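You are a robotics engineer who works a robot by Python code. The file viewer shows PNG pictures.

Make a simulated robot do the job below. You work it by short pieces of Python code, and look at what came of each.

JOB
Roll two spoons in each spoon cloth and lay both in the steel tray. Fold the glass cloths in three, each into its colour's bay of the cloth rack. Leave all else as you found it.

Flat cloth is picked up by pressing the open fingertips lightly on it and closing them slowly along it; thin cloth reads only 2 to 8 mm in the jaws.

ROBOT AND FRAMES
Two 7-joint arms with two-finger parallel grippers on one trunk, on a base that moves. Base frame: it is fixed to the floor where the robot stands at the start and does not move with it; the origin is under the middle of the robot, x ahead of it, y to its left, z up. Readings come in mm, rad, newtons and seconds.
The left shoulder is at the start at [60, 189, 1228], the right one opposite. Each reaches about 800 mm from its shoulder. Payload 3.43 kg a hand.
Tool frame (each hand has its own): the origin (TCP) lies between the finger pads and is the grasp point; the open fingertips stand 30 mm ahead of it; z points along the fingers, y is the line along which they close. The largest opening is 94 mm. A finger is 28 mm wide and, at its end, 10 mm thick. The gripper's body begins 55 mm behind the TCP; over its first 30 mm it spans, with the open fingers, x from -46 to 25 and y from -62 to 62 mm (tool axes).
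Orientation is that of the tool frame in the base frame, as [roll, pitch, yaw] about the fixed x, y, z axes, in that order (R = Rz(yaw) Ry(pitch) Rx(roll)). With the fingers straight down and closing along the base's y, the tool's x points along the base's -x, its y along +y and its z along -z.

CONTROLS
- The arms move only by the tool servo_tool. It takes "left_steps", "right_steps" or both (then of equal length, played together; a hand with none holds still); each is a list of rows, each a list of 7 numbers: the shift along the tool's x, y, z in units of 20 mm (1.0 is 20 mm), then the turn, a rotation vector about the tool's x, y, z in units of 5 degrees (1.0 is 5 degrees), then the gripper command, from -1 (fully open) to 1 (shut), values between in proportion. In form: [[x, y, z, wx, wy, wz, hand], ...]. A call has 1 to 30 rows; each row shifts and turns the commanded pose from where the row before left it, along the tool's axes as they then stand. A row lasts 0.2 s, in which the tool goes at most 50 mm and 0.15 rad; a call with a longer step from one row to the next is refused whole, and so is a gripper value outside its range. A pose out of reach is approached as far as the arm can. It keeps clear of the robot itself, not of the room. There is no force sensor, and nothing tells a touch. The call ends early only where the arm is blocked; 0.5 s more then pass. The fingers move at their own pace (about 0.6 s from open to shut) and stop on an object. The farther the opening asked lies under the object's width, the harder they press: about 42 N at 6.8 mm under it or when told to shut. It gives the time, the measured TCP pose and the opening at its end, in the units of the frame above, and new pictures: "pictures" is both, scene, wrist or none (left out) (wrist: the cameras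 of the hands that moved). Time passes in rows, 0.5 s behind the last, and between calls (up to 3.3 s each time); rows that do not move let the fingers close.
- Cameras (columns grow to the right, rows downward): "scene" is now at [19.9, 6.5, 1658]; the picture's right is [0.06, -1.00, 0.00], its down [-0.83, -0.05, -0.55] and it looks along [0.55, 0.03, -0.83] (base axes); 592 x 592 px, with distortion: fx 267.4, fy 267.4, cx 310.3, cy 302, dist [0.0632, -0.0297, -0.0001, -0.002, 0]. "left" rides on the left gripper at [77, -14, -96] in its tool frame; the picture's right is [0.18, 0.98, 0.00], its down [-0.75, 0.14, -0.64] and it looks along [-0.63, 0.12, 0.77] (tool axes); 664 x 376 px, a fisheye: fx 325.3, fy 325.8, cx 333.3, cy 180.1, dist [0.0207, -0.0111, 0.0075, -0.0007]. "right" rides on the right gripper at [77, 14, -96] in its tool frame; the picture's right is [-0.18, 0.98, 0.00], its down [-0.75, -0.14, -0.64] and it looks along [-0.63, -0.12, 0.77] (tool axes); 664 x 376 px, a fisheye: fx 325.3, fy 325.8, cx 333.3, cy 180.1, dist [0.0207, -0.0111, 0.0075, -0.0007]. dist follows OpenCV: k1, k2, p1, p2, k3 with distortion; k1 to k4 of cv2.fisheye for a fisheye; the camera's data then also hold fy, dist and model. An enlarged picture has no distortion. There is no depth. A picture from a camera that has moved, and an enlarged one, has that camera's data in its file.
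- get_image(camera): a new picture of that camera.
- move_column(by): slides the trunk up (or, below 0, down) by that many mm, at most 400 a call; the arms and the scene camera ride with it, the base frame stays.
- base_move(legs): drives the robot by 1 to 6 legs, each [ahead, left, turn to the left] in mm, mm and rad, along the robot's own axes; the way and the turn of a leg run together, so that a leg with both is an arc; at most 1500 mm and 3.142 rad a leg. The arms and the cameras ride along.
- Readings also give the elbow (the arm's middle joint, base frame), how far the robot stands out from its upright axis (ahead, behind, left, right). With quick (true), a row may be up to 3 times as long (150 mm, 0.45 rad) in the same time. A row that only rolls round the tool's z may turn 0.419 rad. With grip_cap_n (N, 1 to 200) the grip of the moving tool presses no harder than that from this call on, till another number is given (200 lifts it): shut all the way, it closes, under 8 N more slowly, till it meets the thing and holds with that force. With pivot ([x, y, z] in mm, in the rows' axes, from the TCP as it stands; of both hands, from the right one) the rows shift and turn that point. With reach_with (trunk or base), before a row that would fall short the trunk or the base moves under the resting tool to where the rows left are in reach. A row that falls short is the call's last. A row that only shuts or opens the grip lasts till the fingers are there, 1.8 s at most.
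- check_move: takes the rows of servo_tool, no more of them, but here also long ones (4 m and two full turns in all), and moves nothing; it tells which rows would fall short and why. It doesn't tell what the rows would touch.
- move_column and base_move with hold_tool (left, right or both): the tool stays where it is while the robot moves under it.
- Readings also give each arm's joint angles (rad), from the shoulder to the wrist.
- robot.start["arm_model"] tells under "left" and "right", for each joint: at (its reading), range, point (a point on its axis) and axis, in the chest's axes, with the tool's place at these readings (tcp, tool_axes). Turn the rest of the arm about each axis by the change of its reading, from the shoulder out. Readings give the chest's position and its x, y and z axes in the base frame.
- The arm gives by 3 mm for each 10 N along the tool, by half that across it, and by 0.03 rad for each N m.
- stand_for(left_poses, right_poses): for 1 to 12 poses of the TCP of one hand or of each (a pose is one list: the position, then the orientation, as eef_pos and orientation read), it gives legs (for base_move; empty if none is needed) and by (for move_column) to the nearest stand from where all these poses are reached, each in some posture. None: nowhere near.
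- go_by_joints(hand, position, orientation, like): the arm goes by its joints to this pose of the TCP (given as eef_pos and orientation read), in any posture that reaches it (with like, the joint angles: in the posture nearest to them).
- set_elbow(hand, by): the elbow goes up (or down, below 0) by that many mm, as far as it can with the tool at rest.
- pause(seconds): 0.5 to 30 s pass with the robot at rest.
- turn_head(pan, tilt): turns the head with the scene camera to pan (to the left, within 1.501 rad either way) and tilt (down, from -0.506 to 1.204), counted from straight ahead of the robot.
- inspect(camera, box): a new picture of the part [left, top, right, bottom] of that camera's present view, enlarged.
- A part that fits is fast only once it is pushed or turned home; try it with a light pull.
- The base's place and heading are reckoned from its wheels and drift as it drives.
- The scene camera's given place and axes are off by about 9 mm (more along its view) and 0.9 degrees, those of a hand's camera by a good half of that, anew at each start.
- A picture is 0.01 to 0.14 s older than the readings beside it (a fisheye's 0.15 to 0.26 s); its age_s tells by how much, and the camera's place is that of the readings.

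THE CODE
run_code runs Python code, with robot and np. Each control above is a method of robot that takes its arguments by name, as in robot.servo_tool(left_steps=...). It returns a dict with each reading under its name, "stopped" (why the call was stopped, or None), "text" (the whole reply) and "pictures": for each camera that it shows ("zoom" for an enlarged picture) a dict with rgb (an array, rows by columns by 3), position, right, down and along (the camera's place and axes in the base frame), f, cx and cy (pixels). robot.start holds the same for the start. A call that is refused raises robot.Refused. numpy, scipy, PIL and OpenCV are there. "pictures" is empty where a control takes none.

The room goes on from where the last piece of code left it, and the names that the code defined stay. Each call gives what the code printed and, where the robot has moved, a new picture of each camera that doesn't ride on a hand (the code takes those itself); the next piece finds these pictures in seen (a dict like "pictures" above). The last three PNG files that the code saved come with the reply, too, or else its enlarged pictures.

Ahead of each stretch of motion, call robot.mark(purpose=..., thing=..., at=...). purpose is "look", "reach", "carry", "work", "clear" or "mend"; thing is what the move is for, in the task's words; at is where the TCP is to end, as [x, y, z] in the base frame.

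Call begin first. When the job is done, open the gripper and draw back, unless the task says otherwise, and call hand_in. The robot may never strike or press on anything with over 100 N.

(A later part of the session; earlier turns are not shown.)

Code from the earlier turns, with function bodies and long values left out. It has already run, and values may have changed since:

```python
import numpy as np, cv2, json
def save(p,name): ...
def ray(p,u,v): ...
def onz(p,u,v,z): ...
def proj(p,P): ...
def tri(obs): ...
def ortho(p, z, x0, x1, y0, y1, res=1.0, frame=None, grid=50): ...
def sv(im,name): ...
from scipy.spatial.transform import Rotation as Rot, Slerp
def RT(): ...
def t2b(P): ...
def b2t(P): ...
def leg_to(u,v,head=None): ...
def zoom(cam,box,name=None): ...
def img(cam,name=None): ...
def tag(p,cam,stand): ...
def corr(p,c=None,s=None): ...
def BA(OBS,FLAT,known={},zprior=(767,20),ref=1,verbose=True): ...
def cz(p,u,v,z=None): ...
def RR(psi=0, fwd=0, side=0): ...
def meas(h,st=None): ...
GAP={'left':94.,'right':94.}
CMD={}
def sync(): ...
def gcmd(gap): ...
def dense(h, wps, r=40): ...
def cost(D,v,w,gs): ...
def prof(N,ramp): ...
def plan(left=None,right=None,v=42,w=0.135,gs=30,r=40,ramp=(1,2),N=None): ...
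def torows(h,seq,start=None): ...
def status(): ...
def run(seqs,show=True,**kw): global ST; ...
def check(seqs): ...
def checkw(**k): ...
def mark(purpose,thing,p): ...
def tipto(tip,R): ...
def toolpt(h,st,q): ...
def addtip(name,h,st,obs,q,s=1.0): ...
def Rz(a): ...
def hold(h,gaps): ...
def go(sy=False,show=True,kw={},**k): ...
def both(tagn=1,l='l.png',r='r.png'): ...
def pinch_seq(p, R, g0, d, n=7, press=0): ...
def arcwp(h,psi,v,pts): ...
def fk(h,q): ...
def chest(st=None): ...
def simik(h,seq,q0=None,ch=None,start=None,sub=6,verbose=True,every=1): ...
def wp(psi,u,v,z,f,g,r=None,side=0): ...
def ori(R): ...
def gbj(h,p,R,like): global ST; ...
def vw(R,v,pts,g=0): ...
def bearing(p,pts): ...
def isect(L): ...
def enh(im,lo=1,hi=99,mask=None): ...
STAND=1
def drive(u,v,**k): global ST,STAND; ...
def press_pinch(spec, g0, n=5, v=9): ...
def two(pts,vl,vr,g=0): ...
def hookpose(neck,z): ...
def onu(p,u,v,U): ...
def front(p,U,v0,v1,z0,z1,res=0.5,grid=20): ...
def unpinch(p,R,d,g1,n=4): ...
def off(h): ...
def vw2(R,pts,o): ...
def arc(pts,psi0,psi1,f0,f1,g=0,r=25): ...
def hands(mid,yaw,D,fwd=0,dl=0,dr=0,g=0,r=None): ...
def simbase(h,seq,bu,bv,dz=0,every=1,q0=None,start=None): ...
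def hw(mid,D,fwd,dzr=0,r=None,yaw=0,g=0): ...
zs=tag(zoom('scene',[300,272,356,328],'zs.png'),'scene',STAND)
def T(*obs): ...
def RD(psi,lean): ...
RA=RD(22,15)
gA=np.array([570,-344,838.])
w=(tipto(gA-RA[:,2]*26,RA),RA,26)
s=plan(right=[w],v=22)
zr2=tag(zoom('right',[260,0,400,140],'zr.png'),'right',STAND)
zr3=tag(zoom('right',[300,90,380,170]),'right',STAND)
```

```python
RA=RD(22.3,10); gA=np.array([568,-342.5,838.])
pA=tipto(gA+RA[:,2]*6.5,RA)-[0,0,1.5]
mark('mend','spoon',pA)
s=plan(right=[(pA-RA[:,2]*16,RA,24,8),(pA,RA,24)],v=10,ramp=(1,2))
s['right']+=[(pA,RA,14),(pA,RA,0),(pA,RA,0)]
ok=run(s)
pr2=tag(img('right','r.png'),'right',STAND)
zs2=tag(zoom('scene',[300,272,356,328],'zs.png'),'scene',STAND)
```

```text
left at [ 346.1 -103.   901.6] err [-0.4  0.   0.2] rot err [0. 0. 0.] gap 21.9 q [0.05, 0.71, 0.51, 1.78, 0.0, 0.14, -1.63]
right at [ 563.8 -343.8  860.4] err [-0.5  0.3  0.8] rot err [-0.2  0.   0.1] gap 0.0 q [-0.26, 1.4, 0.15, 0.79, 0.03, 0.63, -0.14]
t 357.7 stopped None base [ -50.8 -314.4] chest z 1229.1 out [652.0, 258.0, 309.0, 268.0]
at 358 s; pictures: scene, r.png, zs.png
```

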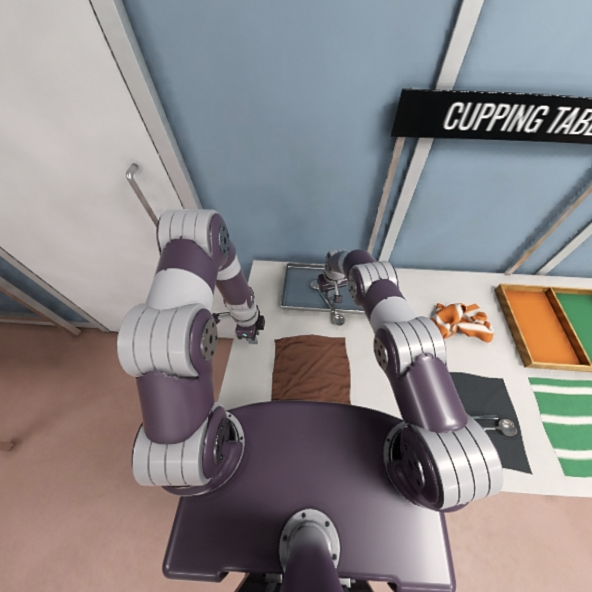

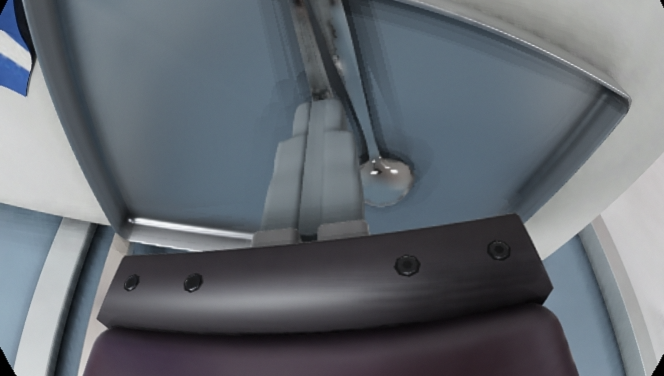

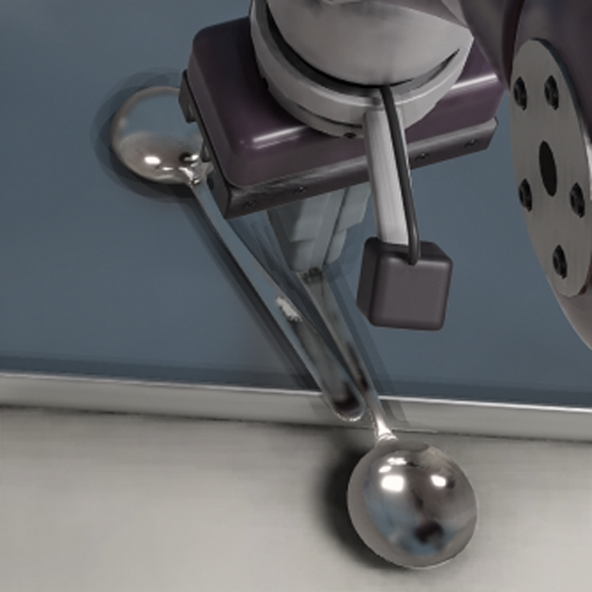

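```python
RA=RD(21.5,10); gA=np.array([584,-337,822.])
pA2=tipto([585,-336.7,815.5],RA)-[0,0,0.8]
mark('mend','spoon',pA2)
s={'right':[(pA+[2,1,1.5],RA,16),(pA+[9,3.5,1.5],RA,21),(pA2+[-1,-0.4,12],RA,21),(pA2+[-0.5,0,5],RA,21),(pA2,RA,21),(pA2,RA,21)]}
ok=run(s)
pr2=tag(img('right','r.png'),'right',STAND)
zr2=tag(zoom('right',[260,20,400,160]),'right',STAND); sv(np.clip((zr2['rgb'].astype(float)-30)*2,0,255).astype(np.uint8),'zr.png')
zs2=tag(zoom('scene',[300,272,356,328],'zs.png'),'scene',STAND)
```

```text
left at [ 346.1 -103.   901.6] err [-0.4  0.   0.2] rot err [0. 0. 0.] gap 21.9 q [0.05, 0.71, 0.51, 1.78, 0.0, 0.14, -1.63]
right at [ 580.8 -339.3  845.7] err [ 0.7 -0.7  1.5] rot err [ 0.2  0.3 -0.2] gap 20.9 q [-0.26, 1.58, 0.04, 0.59, 0.03, 0.75, -0.12]
t 359.1 stopped None base [ -50.8 -314.4] chest z 1229.1 out [669.0, 258.0, 309.0, 268.0]
at 359 s; pictures: scene, r.png, zr.png, zs.png
```

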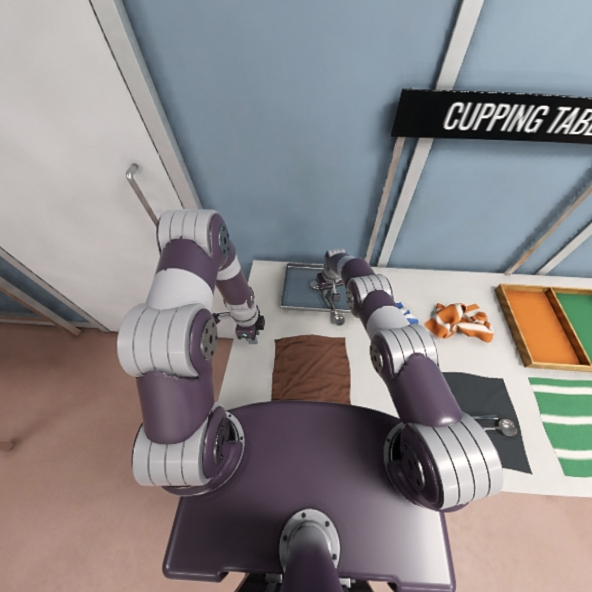

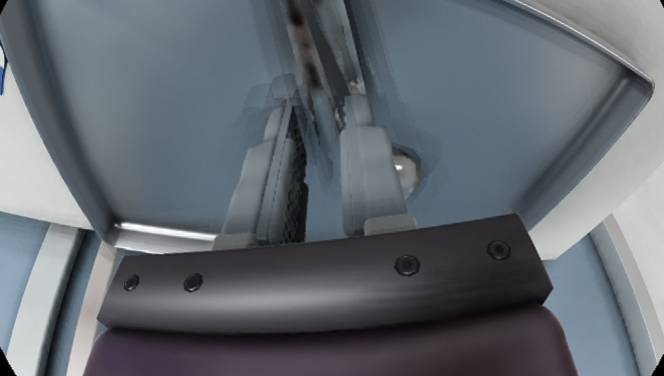

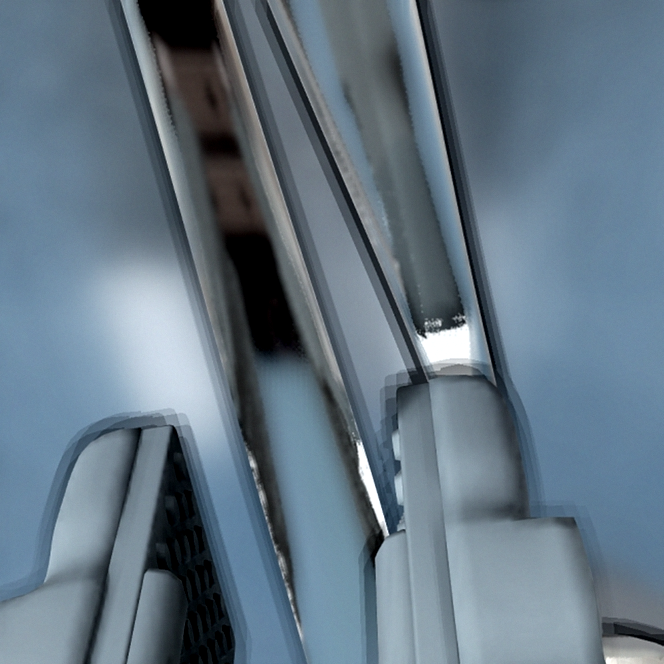

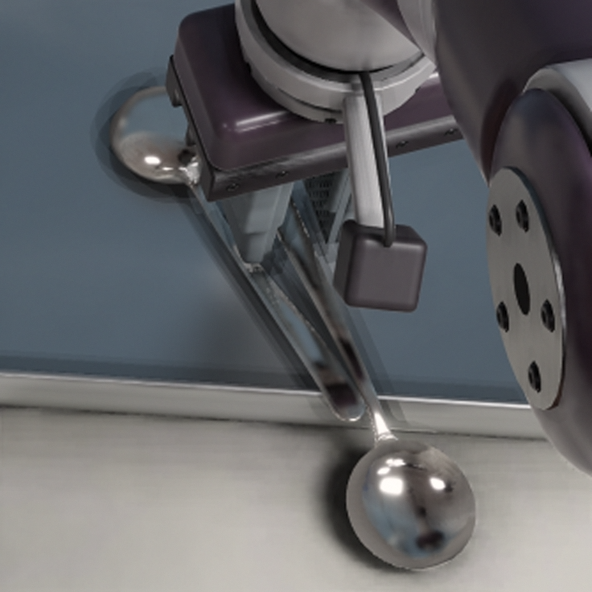

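```python
pA3=pA2+[0,0,-2.5]
ok=run({'right':[(pA2+[0,0,-1],RA,17),(pA3,RA,13),(pA3,RA,0),(pA3,RA,0)]})
pr2=tag(img('right','r.png'),'right',STAND)
zs2=tag(zoom('scene',[300,272,356,328],'zs.png'),'scene',STAND)
```

```text
left at [ 346.1 -104.2  900.4] err [-0.4 -1.1 -1. ] rot err [ 0.  -0.1 -0. ] gap 21.9 q [0.05, 0.71, 0.51, 1.78, 0.0, 0.14, -1.63]
right at [ 582.3 -339.3  845.3] err [ 2.2 -0.7  3.6] rot err [-0.   0.1  0. ] gap 10.7 q [-0.26, 1.6, 0.03, 0.57, 0.02, 0.77, -0.12]
t 360.1 stopped None base [ -50.8 -314.4] chest z 1227.7 out [669.0, 258.0, 309.0, 268.0]
at 360 s; pictures: scene, r.png, zs.png
```

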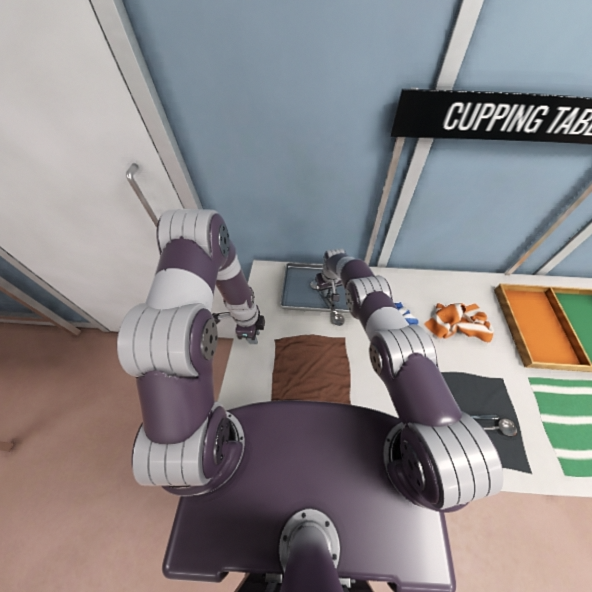

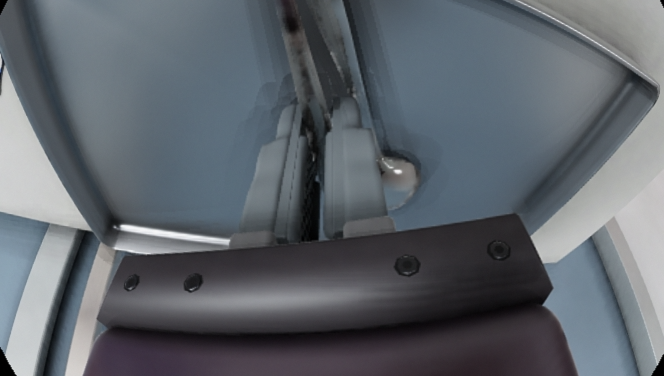

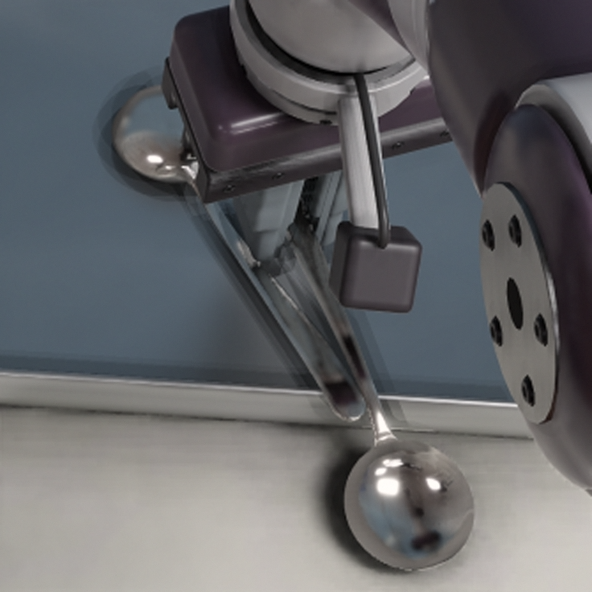

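```python
zc=tag(zoom('scene',[255,320,370,410]),'scene',STAND)
sv(enh(ortho(corr(zc),801,150,450,-470,-130,res=0.5,frame=t2b,grid=20)),'o.png')
pl=tag(img('left'),'left',STAND)
sv(enh(ortho(corr(pl),801,150,450,-300,-130,res=0.5,frame=t2b,grid=20)),'o2.png')
```

```text
at 360 s; pictures: o.png, o2.png
```

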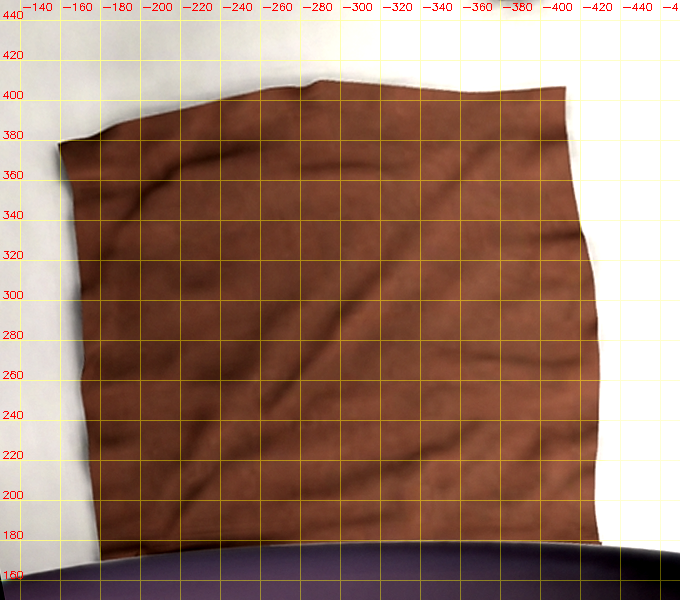

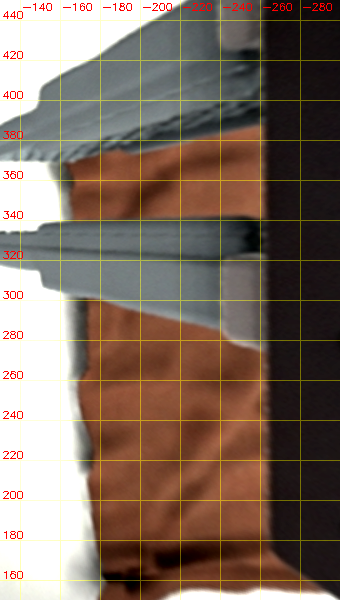

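```python
Rp_=RD(99.5,5); pe=tipto([286,-243,803.0],Rp_)
c=CMD['right'][0]
s=plan(right=[(c+[-6,-2,45],RD(24,10),0,30),(np.array([420,-300,895]),RD(60,7),0,60),(pe+[0,0,32],Rp_,0,20),(pe,Rp_,0)],v=30,w=0.13,ramp=(2,3))
simik('right',s['right'],every=2)
mark('carry','spoon',pe)
ok=run(s)
pr=tag(img('right','r.png'),'right',STAND)
pl=tag(img('left','l.png'),'left',STAND)
zc=tag(zoom('scene',[255,320,370,410],'zs.png'),'scene',STAND)
```

```text
r 0 [579.0, -339.0, 851.0] [-0.26, 1.57, 0.04, 0.6, 0.03, 0.76, -0.13] 
r 2 [557.0, -336.0, 886.0] [-0.27, 1.31, 0.17, 0.85, 0.05, 0.65, -0.22] 
r 4 [504.0, -322.0, 890.0] [-0.32, 1.11, 0.3, 1.08, 0.1, 0.5, -0.46] 
r 6 [448.0, -307.0, 892.0] [-0.38, 0.96, 0.41, 1.27, 0.17, 0.39, -0.7] 
r 8 [394.0, -289.0, 888.0] [-0.46, 0.87, 0.5, 1.38, 0.24, 0.31, -0.94] 
r 10 [344.0, -269.0, 878.0] [-0.56, 0.81, 0.6, 1.43, 0.31, 0.25, -1.17] 
r 12 [298.0, -250.0, 867.0] [-0.67, 0.77, 0.69, 1.44, 0.37, 0.21, -1.37] 
r 14 [286.0, -246.0, 840.0] [-0.7, 0.83, 0.74, 1.37, 0.43, 0.18, -1.45] 
r 15 [286.0, -246.0, 833.0] [-0.7, 0.85, 0.74, 1.35, 0.44, 0.17, -1.46] 
left at [ 346.2 -103.7  900.3] err [-0.3 -0.6 -1.1] rot err [0. 0. 0.] gap 21.9 q [0.05, 0.71, 0.51, 1.78, 0.0, 0.14, -1.63]
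right at [ 285.1 -246.3  831.7] err [-1.3 -0.7 -1.2] rot err [-0.1 -0.2  0. ] gap 10.6 q [-0.7, 0.83, 0.77, 1.34, 0.44, 0.17, -1.46]
t 363.9 stopped None base [ -50.8 -314.4] chest z 1227.7 out [447.0, 258.0, 310.0, 280.0]
at 364 s; pictures: scene, r.png, l.png, zs.png
```

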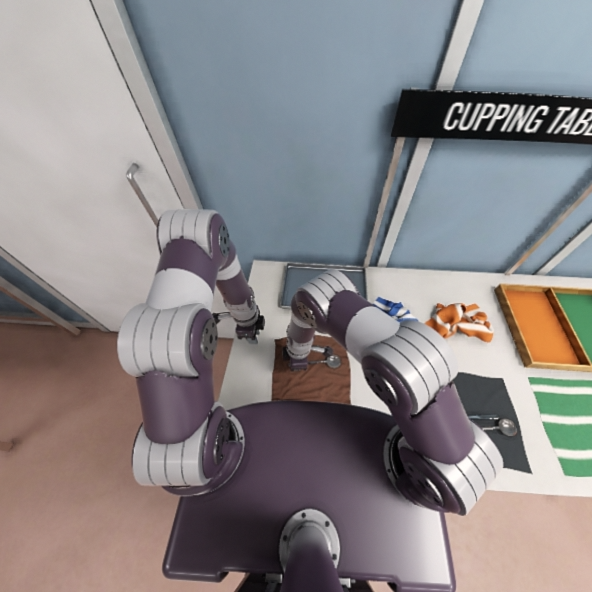

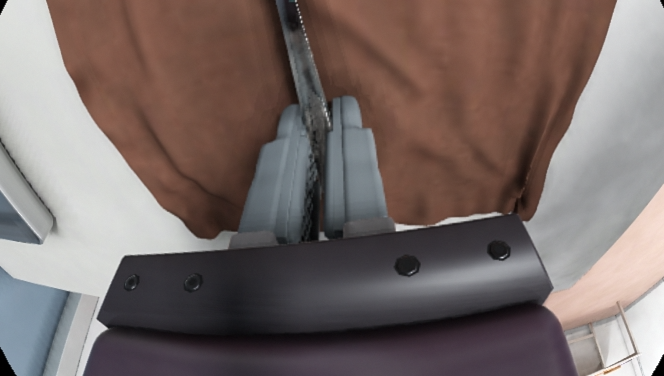

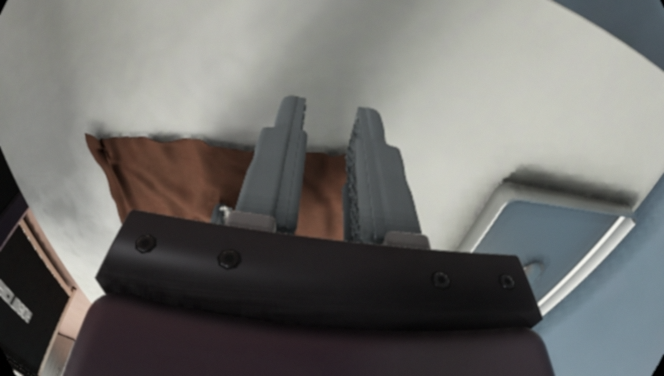

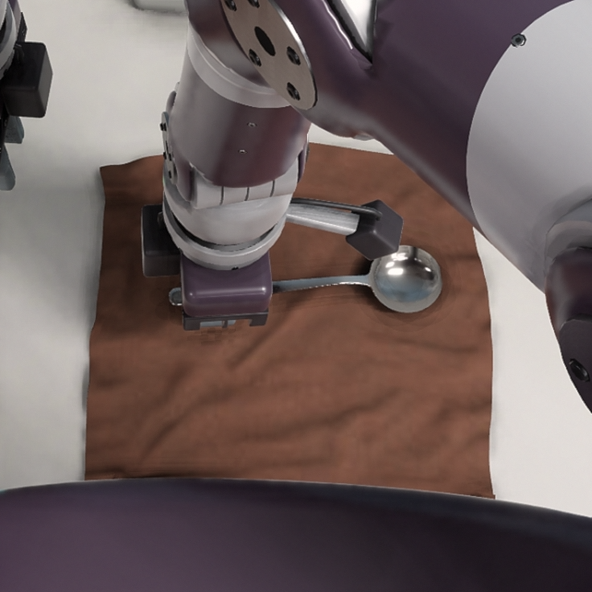

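```python
print('tip',cz(zc,168,297,808),'bowl end',cz(zc,442,278,813),'bowl c',cz(zc,406,279,813),'edges',cz(zc,97,297,801),cz(zc,486,285,801))
```

```text
tip [ 286.3 -218.2  808. ] bowl end [ 311.3 -396.   813. ] bowl c [ 308.7 -372.5  813. ] edges [ 285.2 -171.   801. ] [ 313.4 -426.5  801. ]
at 364 s; pictures: none, as the robot has not moved
```

```python
print('finger',cz(zc,212,326,803))
c=CMD['right'][0]; c2=c+[-1,8,0.7]
mark('carry','spoon',c2)
ok=run({'right':[(c+[0,3,2.5],Rp_,0),(c2+[0,0,1],Rp_,0),(c2,Rp_,14),(c2,Rp_,20)]},show=False)
RB=RD(29,5); gB=np.array([555,-331,816.])
pB=tipto([555.5,-330.7,809],RB)
mark('reach','spoon',pB)
s=plan(right=[(c2+[2,0,45],None,22,30),(np.array([440,-300,890]),RD(55,5),26,60),(pB-RB[:,2]*34,RB,26)],v=40,w=0.14,ramp=(1,2))
simik('right',s['right'],every=3)
ok=run(s)
pr2=tag(img('right','r.png'),'right',STAND)
zr2=tag(zoom('right',[250,0,430,180]),'right',STAND); sv(np.clip((zr2['rgb'].astype(float)-30)*2,0,255).astype(np.uint8),'zr.png')
zc=tag(zoom('scene',[255,270,370,400],'zs.png'),'scene',STAND)
```

```text
finger [ 270.9 -248.4  803. ]
r 0 [286.0, -238.0, 853.0] [-0.71, 0.8, 0.71, 1.39, 0.38, 0.2, -1.38] 
r 3 [347.0, -262.0, 883.0] [-0.58, 0.81, 0.58, 1.42, 0.23, 0.28, -1.07] 
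r 6 [422.0, -292.0, 887.0] [-0.44, 0.94, 0.45, 1.28, 0.12, 0.41, -0.7] 
r 9 [518.0, -324.0, 878.0] [-0.31, 1.24, 0.24, 0.92, 0.04, 0.66, -0.34] 
r 11 [551.0, -333.0, 873.0] [-0.28, 1.41, 0.13, 0.73, 0.03, 0.79, -0.23] 
left at [ 346.3 -104.2  900.4] err [-0.2 -1.1 -1. ] rot err [ 0.  -0.1 -0. ] gap 21.9 q [0.05, 0.71, 0.51, 1.78, 0.0, 0.14, -1.63]
right at [ 549.2 -332.7  872.5] err [-1.4  0.7 -0.3] rot err [ 0.  0. -0.] gap 25.7 q [-0.28, 1.37, 0.16, 0.76, 0.03, 0.76, -0.23]
t 367.8 stopped None base [ -50.8 -314.4] chest z 1227.2 out [642.0, 258.0, 309.0, 270.0]
at 368 s; pictures: scene, r.png, zr.png, zs.png
```

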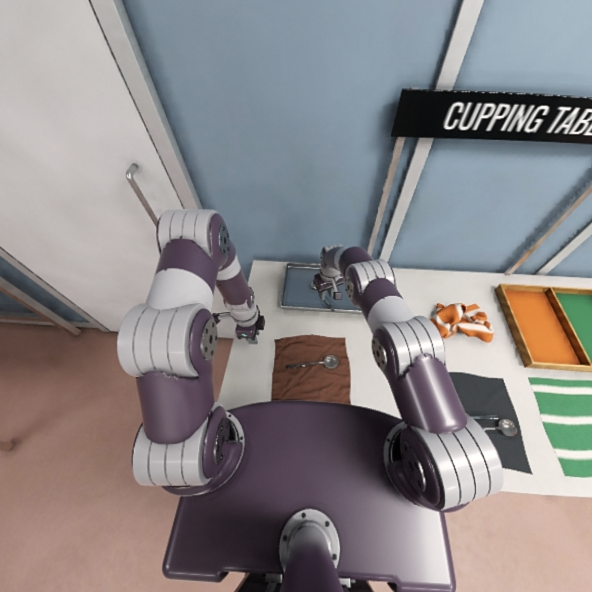

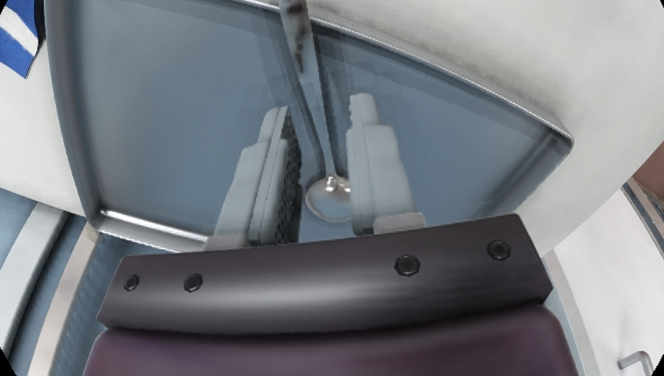

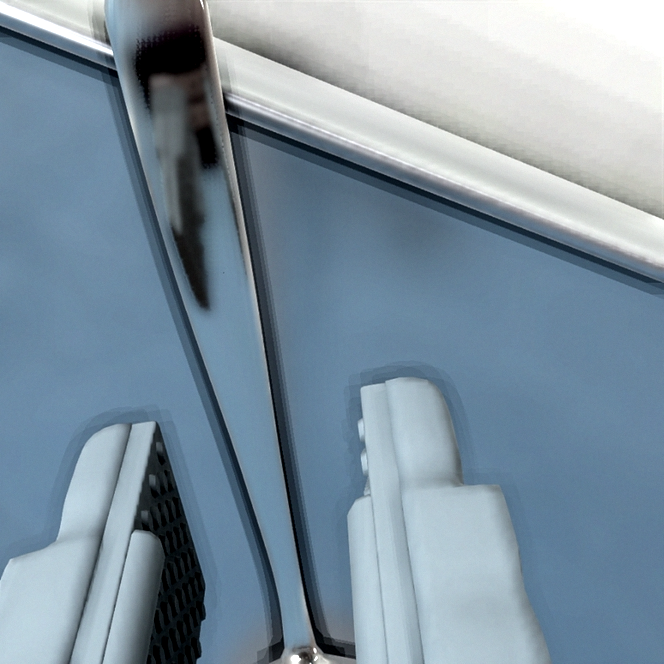

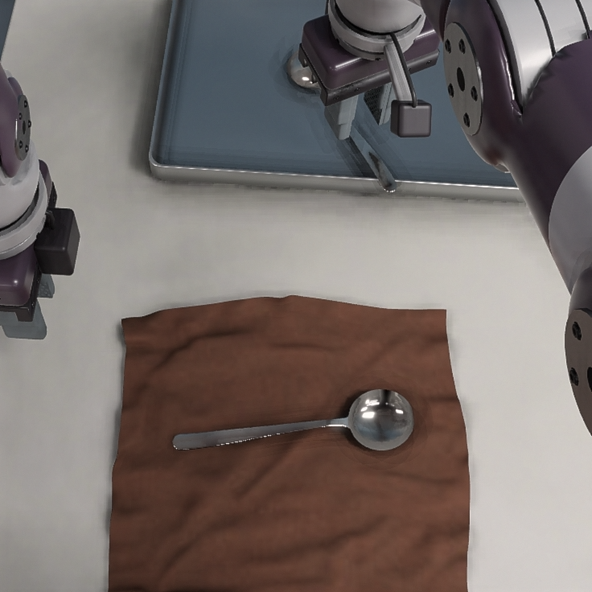

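```python
print('A tip',cz(zc,172,442,804),'A bowl end',cz(zc,414,416,813),'bowl c',cz(zc,381,420,813),'neck',cz(zc,320,424,811),'edges',cz(zc,118,442,801),cz(zc,463,416,801))
print('B',cz(zr2,160,60,823),cz(zr2,215,280,818),cz(zr2,255,450,814),cz(zr2,298,645,809), 'bowl',cz(pr2,333,200,812), 'tip scene',cz(zc,392,191,824))
```

```text
A tip [ 281.4 -211.2  804. ] A bowl end [ 311.7 -387.9  813. ] bowl c [ 306.7 -363.6  813. ] neck [ 300.9 -318.9  811. ] edges [ 279.3 -171.2  801. ] [ 319.3 -425.7  801. ]
B [ 507.7 -363.1  823. ] [ 534.9 -349.   818. ] [ 563.6 -334.3  814. ] [ 609.6 -311.2  809. ] bowl [ 630.8 -302.6  812. ] tip scene [ 498.5 -366.1  824. ]
at 368 s; pictures: none, as the robot has not moved
```

```python
RB=RD(27,5); pB=tipto([550.5,-341,809],RB)
mark('reach','spoon',pB)
s=plan(right=[(pB-RB[:,2]*18,RB,24,8),(pB,RB,24)],v=11,ramp=(1,2))
s['right']+=[(pB,RB,14),(pB,RB,0),(pB,RB,0)]
ok=run(s)
pr2=tag(img('right','r.png'),'right',STAND)
zs2=tag(zoom('scene',[300,272,356,328],'zs.png'),'scene',STAND)
```

```text
left at [ 346.3 -104.2  900.4] err [-0.2 -1.1 -1. ] rot err [0. 0. 0.] gap 21.9 q [0.05, 0.71, 0.51, 1.78, 0.0, 0.14, -1.63]
right at [ 548.7 -342.1  839.6] err [0.6 0.  0.7] rot err [-0.   0.1  0.2] gap 8.8 q [-0.27, 1.48, 0.14, 0.69, 0.02, 0.75, -0.21]
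t 369.9 stopped None base [ -50.8 -314.4] chest z 1227.3 out [641.0, 258.0, 309.0, 269.0]
at 370 s; pictures: scene, r.png, zs.png
```

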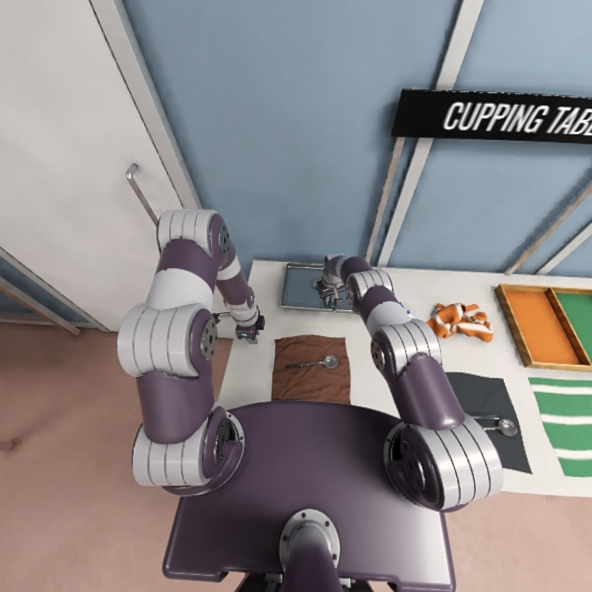

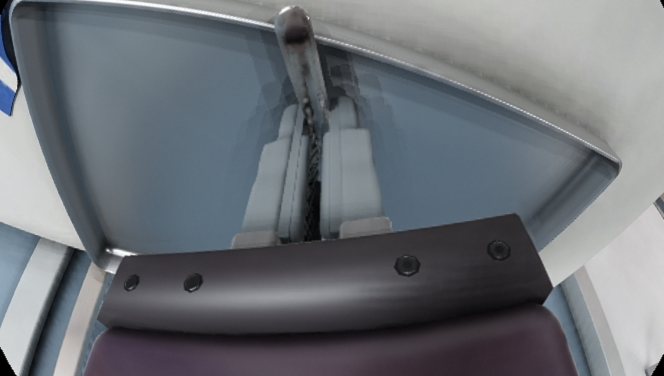

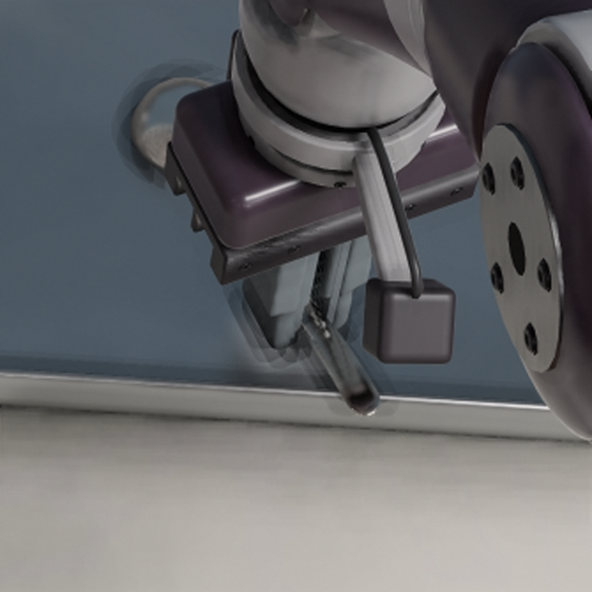

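```python
Rp_=RD(96,5); pe=tipto([326,-327,807.0],Rp_)
c=CMD['right'][0]
s=plan(right=[(c+[-4,-1,48],RD(29,5),0,30),(np.array([440,-330,890]),RD(60,5),0,60),(pe+[0,0,32],Rp_,0,20),(pe,Rp_,0)],v=30,w=0.13,ramp=(2,3))
simik('right',s['right'],every=3)
mark('carry','spoon',pe)
ok=run(s)
pr=tag(img('right','r.png'),'right',STAND)
zc=tag(zoom('scene',[255,320,370,410],'zs.png'),'scene',STAND)
```

```text
r 0 [547.0, -342.0, 848.0] [-0.27, 1.44, 0.15, 0.72, 0.02, 0.75, -0.21] 
r 3 [513.0, -339.0, 888.0] [-0.29, 1.15, 0.29, 0.99, 0.05, 0.62, -0.41] 
r 6 [442.0, -332.0, 887.0] [-0.34, 0.93, 0.46, 1.26, 0.13, 0.42, -0.8] 
r 9 [377.0, -330.0, 878.0] [-0.39, 0.79, 0.62, 1.42, 0.27, 0.27, -1.25] 
r 12 [327.0, -330.0, 858.0] [-0.44, 0.7, 0.83, 1.41, 0.45, 0.19, -1.66] 
r 14 [326.0, -330.0, 837.0] [-0.44, 0.76, 0.86, 1.34, 0.49, 0.17, -1.7] 
left at [ 345.9 -103.8  900.3] err [-0.6 -0.7 -1.1] rot err [ 0.  -0.1 -0. ] gap 21.9 q [0.05, 0.71, 0.51, 1.78, 0.0, 0.14, -1.63]
right at [ 326.5 -329.9  839.9] err [ 0.2 -0.3  3. ] rot err [-0.1  0.1 -0. ] gap 8.8 q [-0.44, 0.74, 0.86, 1.35, 0.48, 0.18, -1.68]
t 373.4 stopped None base [ -50.8 -314.4] chest z 1228.3 out [447.0, 258.0, 310.0, 275.0]
at 374 s; pictures: scene, r.png, zs.png
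```

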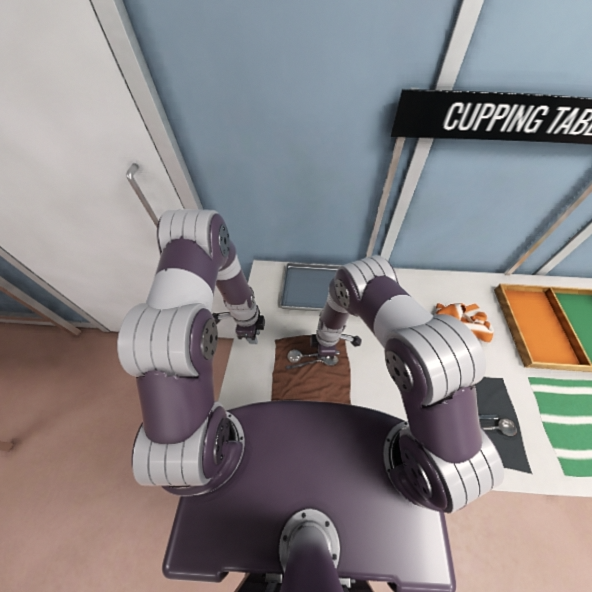

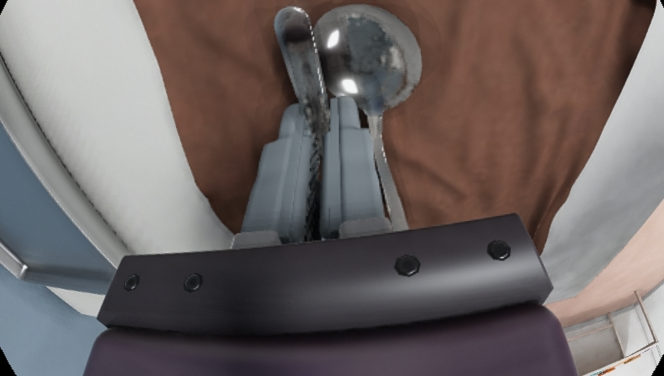

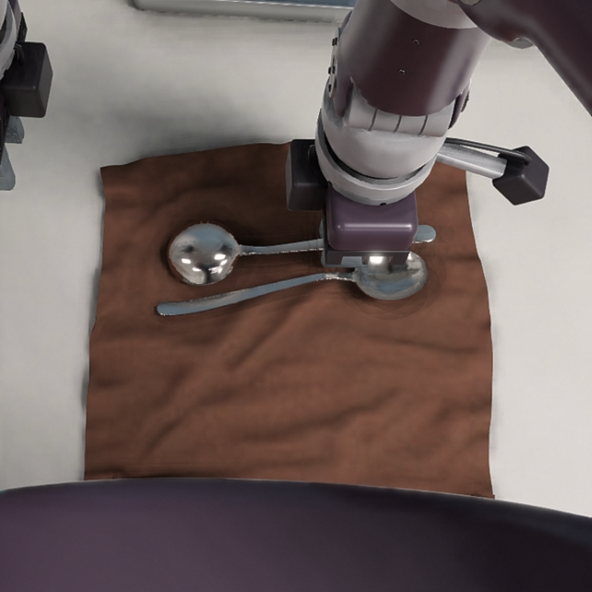

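```python
c,R=CMD['right']
mark('reach','brown spoon cloth',[393,-392,850])
RLf,RRf=RR(-79),RR(89)
pL=np.array([373.5,-189,829.2]);pR=np.array([392.5,-392,829.2])
s0=[(c+[1.5,0,1],R,13),(c+[3,0,2],R,17)]
old=CMD['right'];CMD['right']=s0[-1][:2];GAP['right']=17
s=plan(right=[(c+[5,0,42],None,19,25),(pR+[-8,5,40],RRf,19,20),(pR+[0,0,18],RRf,19)],left=[(pL+[-5,15,42],RLf,19,25),(pL+[0,0,18],RLf,19)],v=24)
CMD['right']=old;GAP['right']=0
s['right']=s0+s['right']; s['left']=[(CMD['left'][0],CMD['left'][1],22)]*2+s['left']
for h in s: simik(h,s[h],every=3)
ok=run(s)
pl,pr=both(STAND)
a=ortho(corr(pl),801.5,270,430,-280,-140,res=0.3,frame=t2b,grid=10)
b=ortho(corr(pr),801.5,270,430,-450,-310,res=0.3,frame=t2b,grid=10)
sv(np.hstack([a,b]),'o.png')
```

```text
l 0 [346.0, -103.0, 901.0] [0.05, 0.72, 0.51, 1.77, -0.01, 0.15, -1.63] 
l 3 [355.0, -129.0, 890.0] [-0.03, 0.77, 0.5, 1.72, -0.0, 0.15, -1.48] 
l 6 [370.0, -178.0, 863.0] [-0.16, 0.89, 0.48, 1.6, 0.0, 0.17, -1.23] 
l 8 [374.0, -189.0, 847.0] [-0.19, 0.94, 0.47, 1.55, 0.0, 0.17, -1.2] 
r 0 [328.0, -330.0, 838.0] [-0.44, 0.77, 0.85, 1.33, 0.47, 0.18, -1.69] 
r 3 [335.0, -334.0, 872.0] [-0.42, 0.69, 0.79, 1.43, 0.39, 0.22, -1.63] 
r 6 [382.0, -384.0, 866.0] [-0.29, 0.82, 0.63, 1.4, -0.0, 0.29, -1.24] 
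r 8 [392.0, -392.0, 847.0] [-0.27, 0.9, 0.62, 1.33, -0.0, 0.29, -1.27] 
left at [ 373.2 -190.4  846.7] err [-0.3 -1.4 -0.5] rot err [-0.   0.  -0.1] gap 19.9 q [-0.19, 0.94, 0.49, 1.54, -0.0, 0.17, -1.2]
right at [ 391.9 -391.6  847.5] err [-0.6  0.4  0.3] rot err [0.3 0.  0.2] gap 18.9 q [-0.26, 0.89, 0.63, 1.34, 0.02, 0.28, -1.29]
t 376.2 stopped None base [ -50.8 -314.4] chest z 1231.6 out [489.0, 258.0, 266.0, 269.0]
at 376 s; pictures: scene, l.png, r.png, o.png
```

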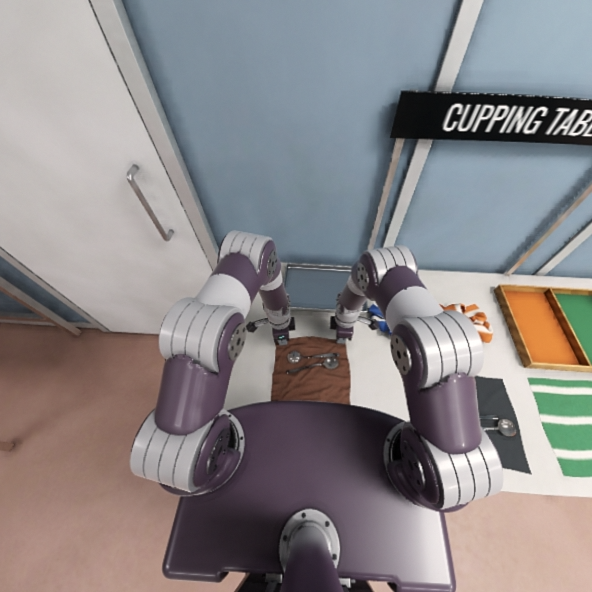

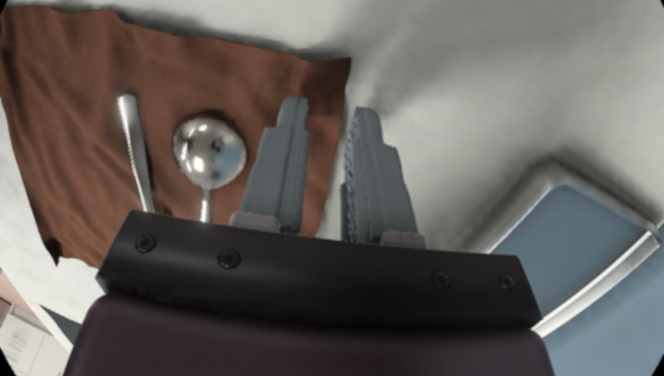

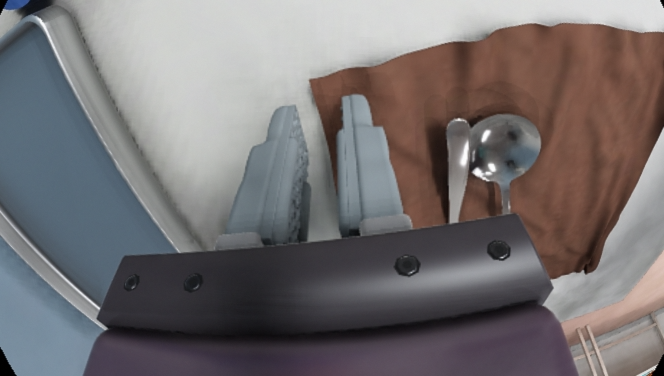

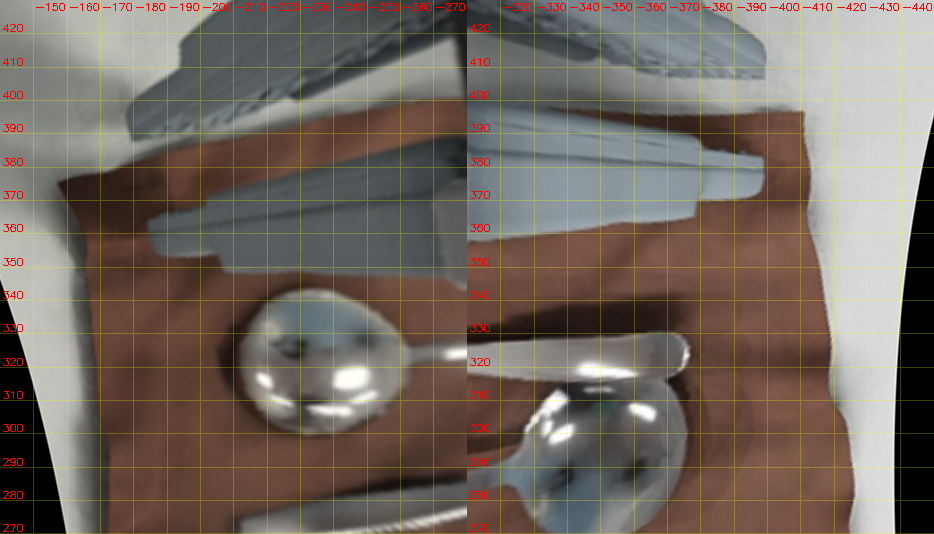

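```python
pL=np.array([371.8,-187.5,829.0]);pR=np.array([383.5,-394,828.8])
mark('reach','brown spoon cloth',pR)
d=np.array([-0.98,-0.19,0])
ok=press_pinch({'left':(pL,RLf,d),'right':(pR,RRf,[-1,0,0])},19.5,n=5,v=8)
pl,pr=both(STAND)
```

```text
left at [ 365.3 -187.6  831.2] err [1.  1.4 2.2] rot err [-0.  -0.3  0. ] gap 1.7 q [-0.2, 0.97, 0.51, 1.53, -0.0, 0.12, -1.19]
right at [ 376.3 -394.5  831.1] err [ 0.5 -0.5  2.3] rot err [ 0.1 -0.6  0.2] gap 0.8 q [-0.27, 0.91, 0.67, 1.35, -0.01, 0.21, -1.26]
t 378.8 stopped None base [ -50.8 -314.4] chest z 1230.5 out [474.0, 258.0, 266.0, 269.0]
at 379 s; pictures: scene, l.png, r.png
```

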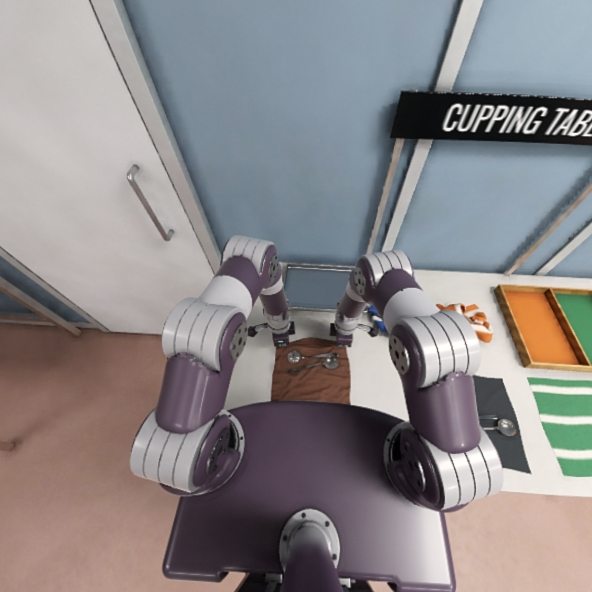

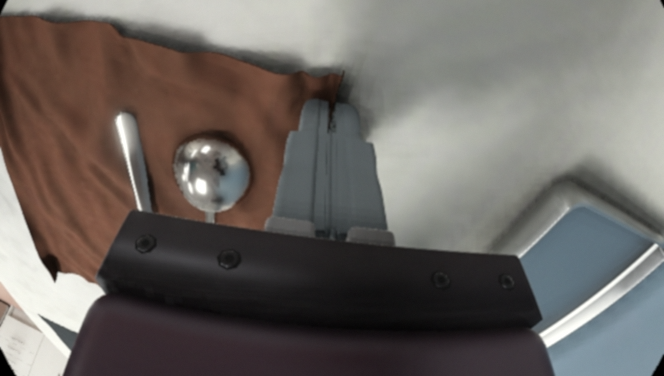

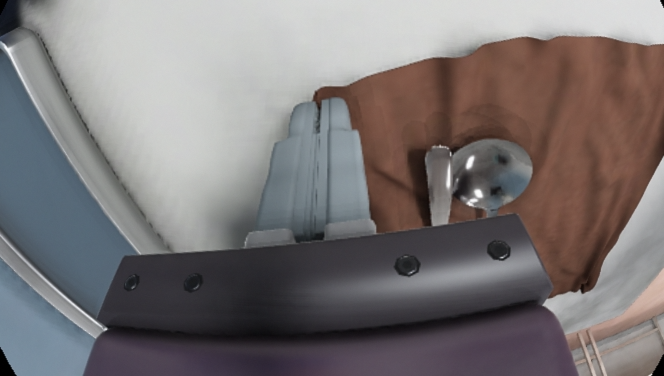

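```python
Lp=[(360,-188,822),(338,-190,836),(314,-193,833),(296,-195,822)]
Rp=[(370,-395,826),(345,-398,842),(318,-401,838),(298,-403,826)]
s=plan(left=arc(Lp,-79,-84,0,0),right=arc(Rp,89,95,0,0),v=13,r=15)
for h in s: simik(h,s[h],every=3)
mark('work','brown spoon cloth',[298,-403,856])
ok=run(s)
pl,pr=both(STAND)
zc=tag(zoom('scene',[255,320,370,410],'zs.png'),'scene',STAND)
```

```text
l 0 [363.0, -189.0, 834.0] [-0.19, 0.96, 0.51, 1.54, 0.01, 0.13, -1.21] 
l 3 [346.0, -189.0, 861.0] [-0.2, 0.85, 0.54, 1.65, 0.01, 0.1, -1.23] 
l 6 [315.0, -193.0, 862.0] [-0.23, 0.79, 0.6, 1.73, 0.04, 0.02, -1.27] 
l 9 [296.0, -195.0, 852.0] [-0.25, 0.68, 0.84, 1.61, 0.12, 0.01, -1.34] 
r 0 [374.0, -394.0, 835.0] [-0.28, 0.9, 0.66, 1.35, -0.0, 0.22, -1.26] 
r 3 [355.0, -397.0, 865.0] [-0.29, 0.76, 0.7, 1.48, -0.0, 0.2, -1.29] 
r 6 [320.0, -401.0, 867.0] [-0.31, 0.69, 0.77, 1.59, -0.01, 0.1, -1.3] 
r 9 [298.0, -403.0, 856.0] [-0.32, 0.68, 0.82, 1.62, -0.04, 0.02, -1.28] 
left at [ 296.2 -196.3  850.7] err [ 0.2 -1.3 -1.3] rot err [-0.   0.   0.4] gap 1.7 q [-0.26, 0.75, 0.72, 1.7, 0.03, -0.03, -1.25]
right at [ 297.9 -402.8  856.6] err [-0.1  0.2  0.6] rot err [ 0.1 -0.2 -0.1] gap 0.9 q [-0.32, 0.68, 0.82, 1.63, 0.02, 0.01, -1.34]
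t 381.1 stopped None base [ -50.8 -314.4] chest z 1230.4 out [411.0, 258.0, 269.0, 272.0]
at 381 s; pictures: scene, l.png, r.png, zs.png
```

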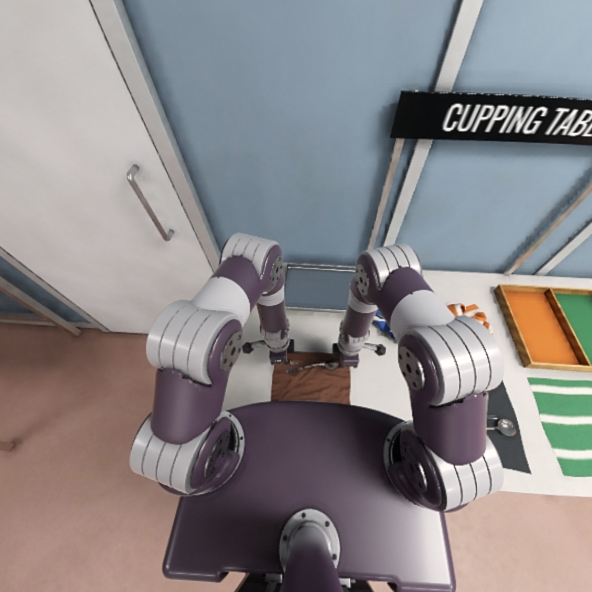

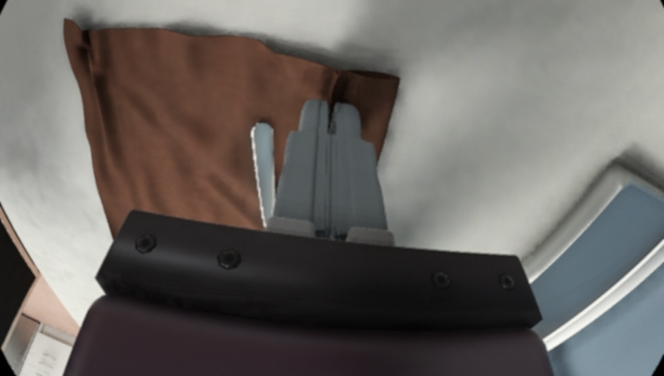

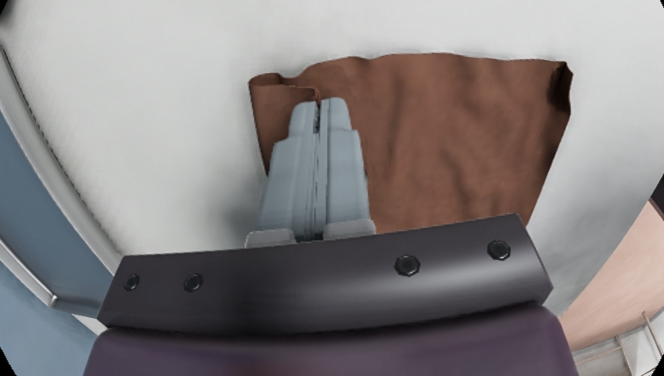

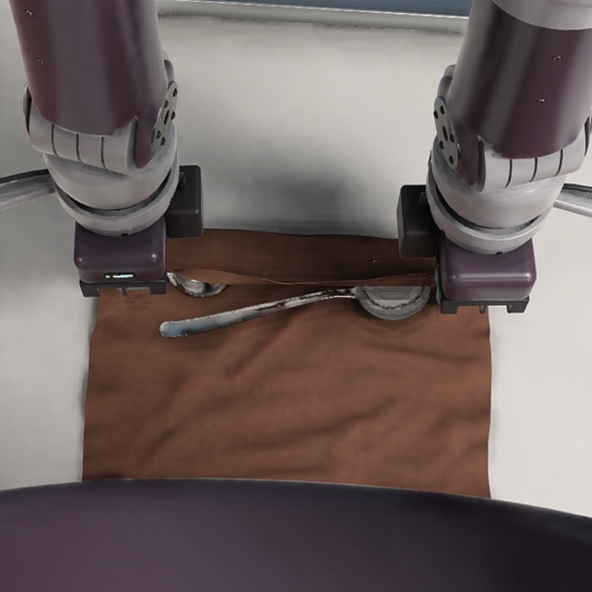

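```python
sv(enh(ortho(corr(zc),808,200,380,-450,-150,res=0.35,frame=t2b,grid=20)),'o2.png')
a=ortho(corr(pl),801.5,120,360,-280,-140,res=0.35,frame=t2b,grid=10)
b=ortho(corr(pr),801.5,120,360,-450,-310,res=0.35,frame=t2b,grid=10)
sv(np.hstack([a,b]),'o.png')
zz_=tag(zoom('scene',[305,345,345,380]),'scene',STAND); sv(enh(zz_['rgb']),'z.png')
```

```text
at 381 s; pictures: o2.png, o.png, z.png
```

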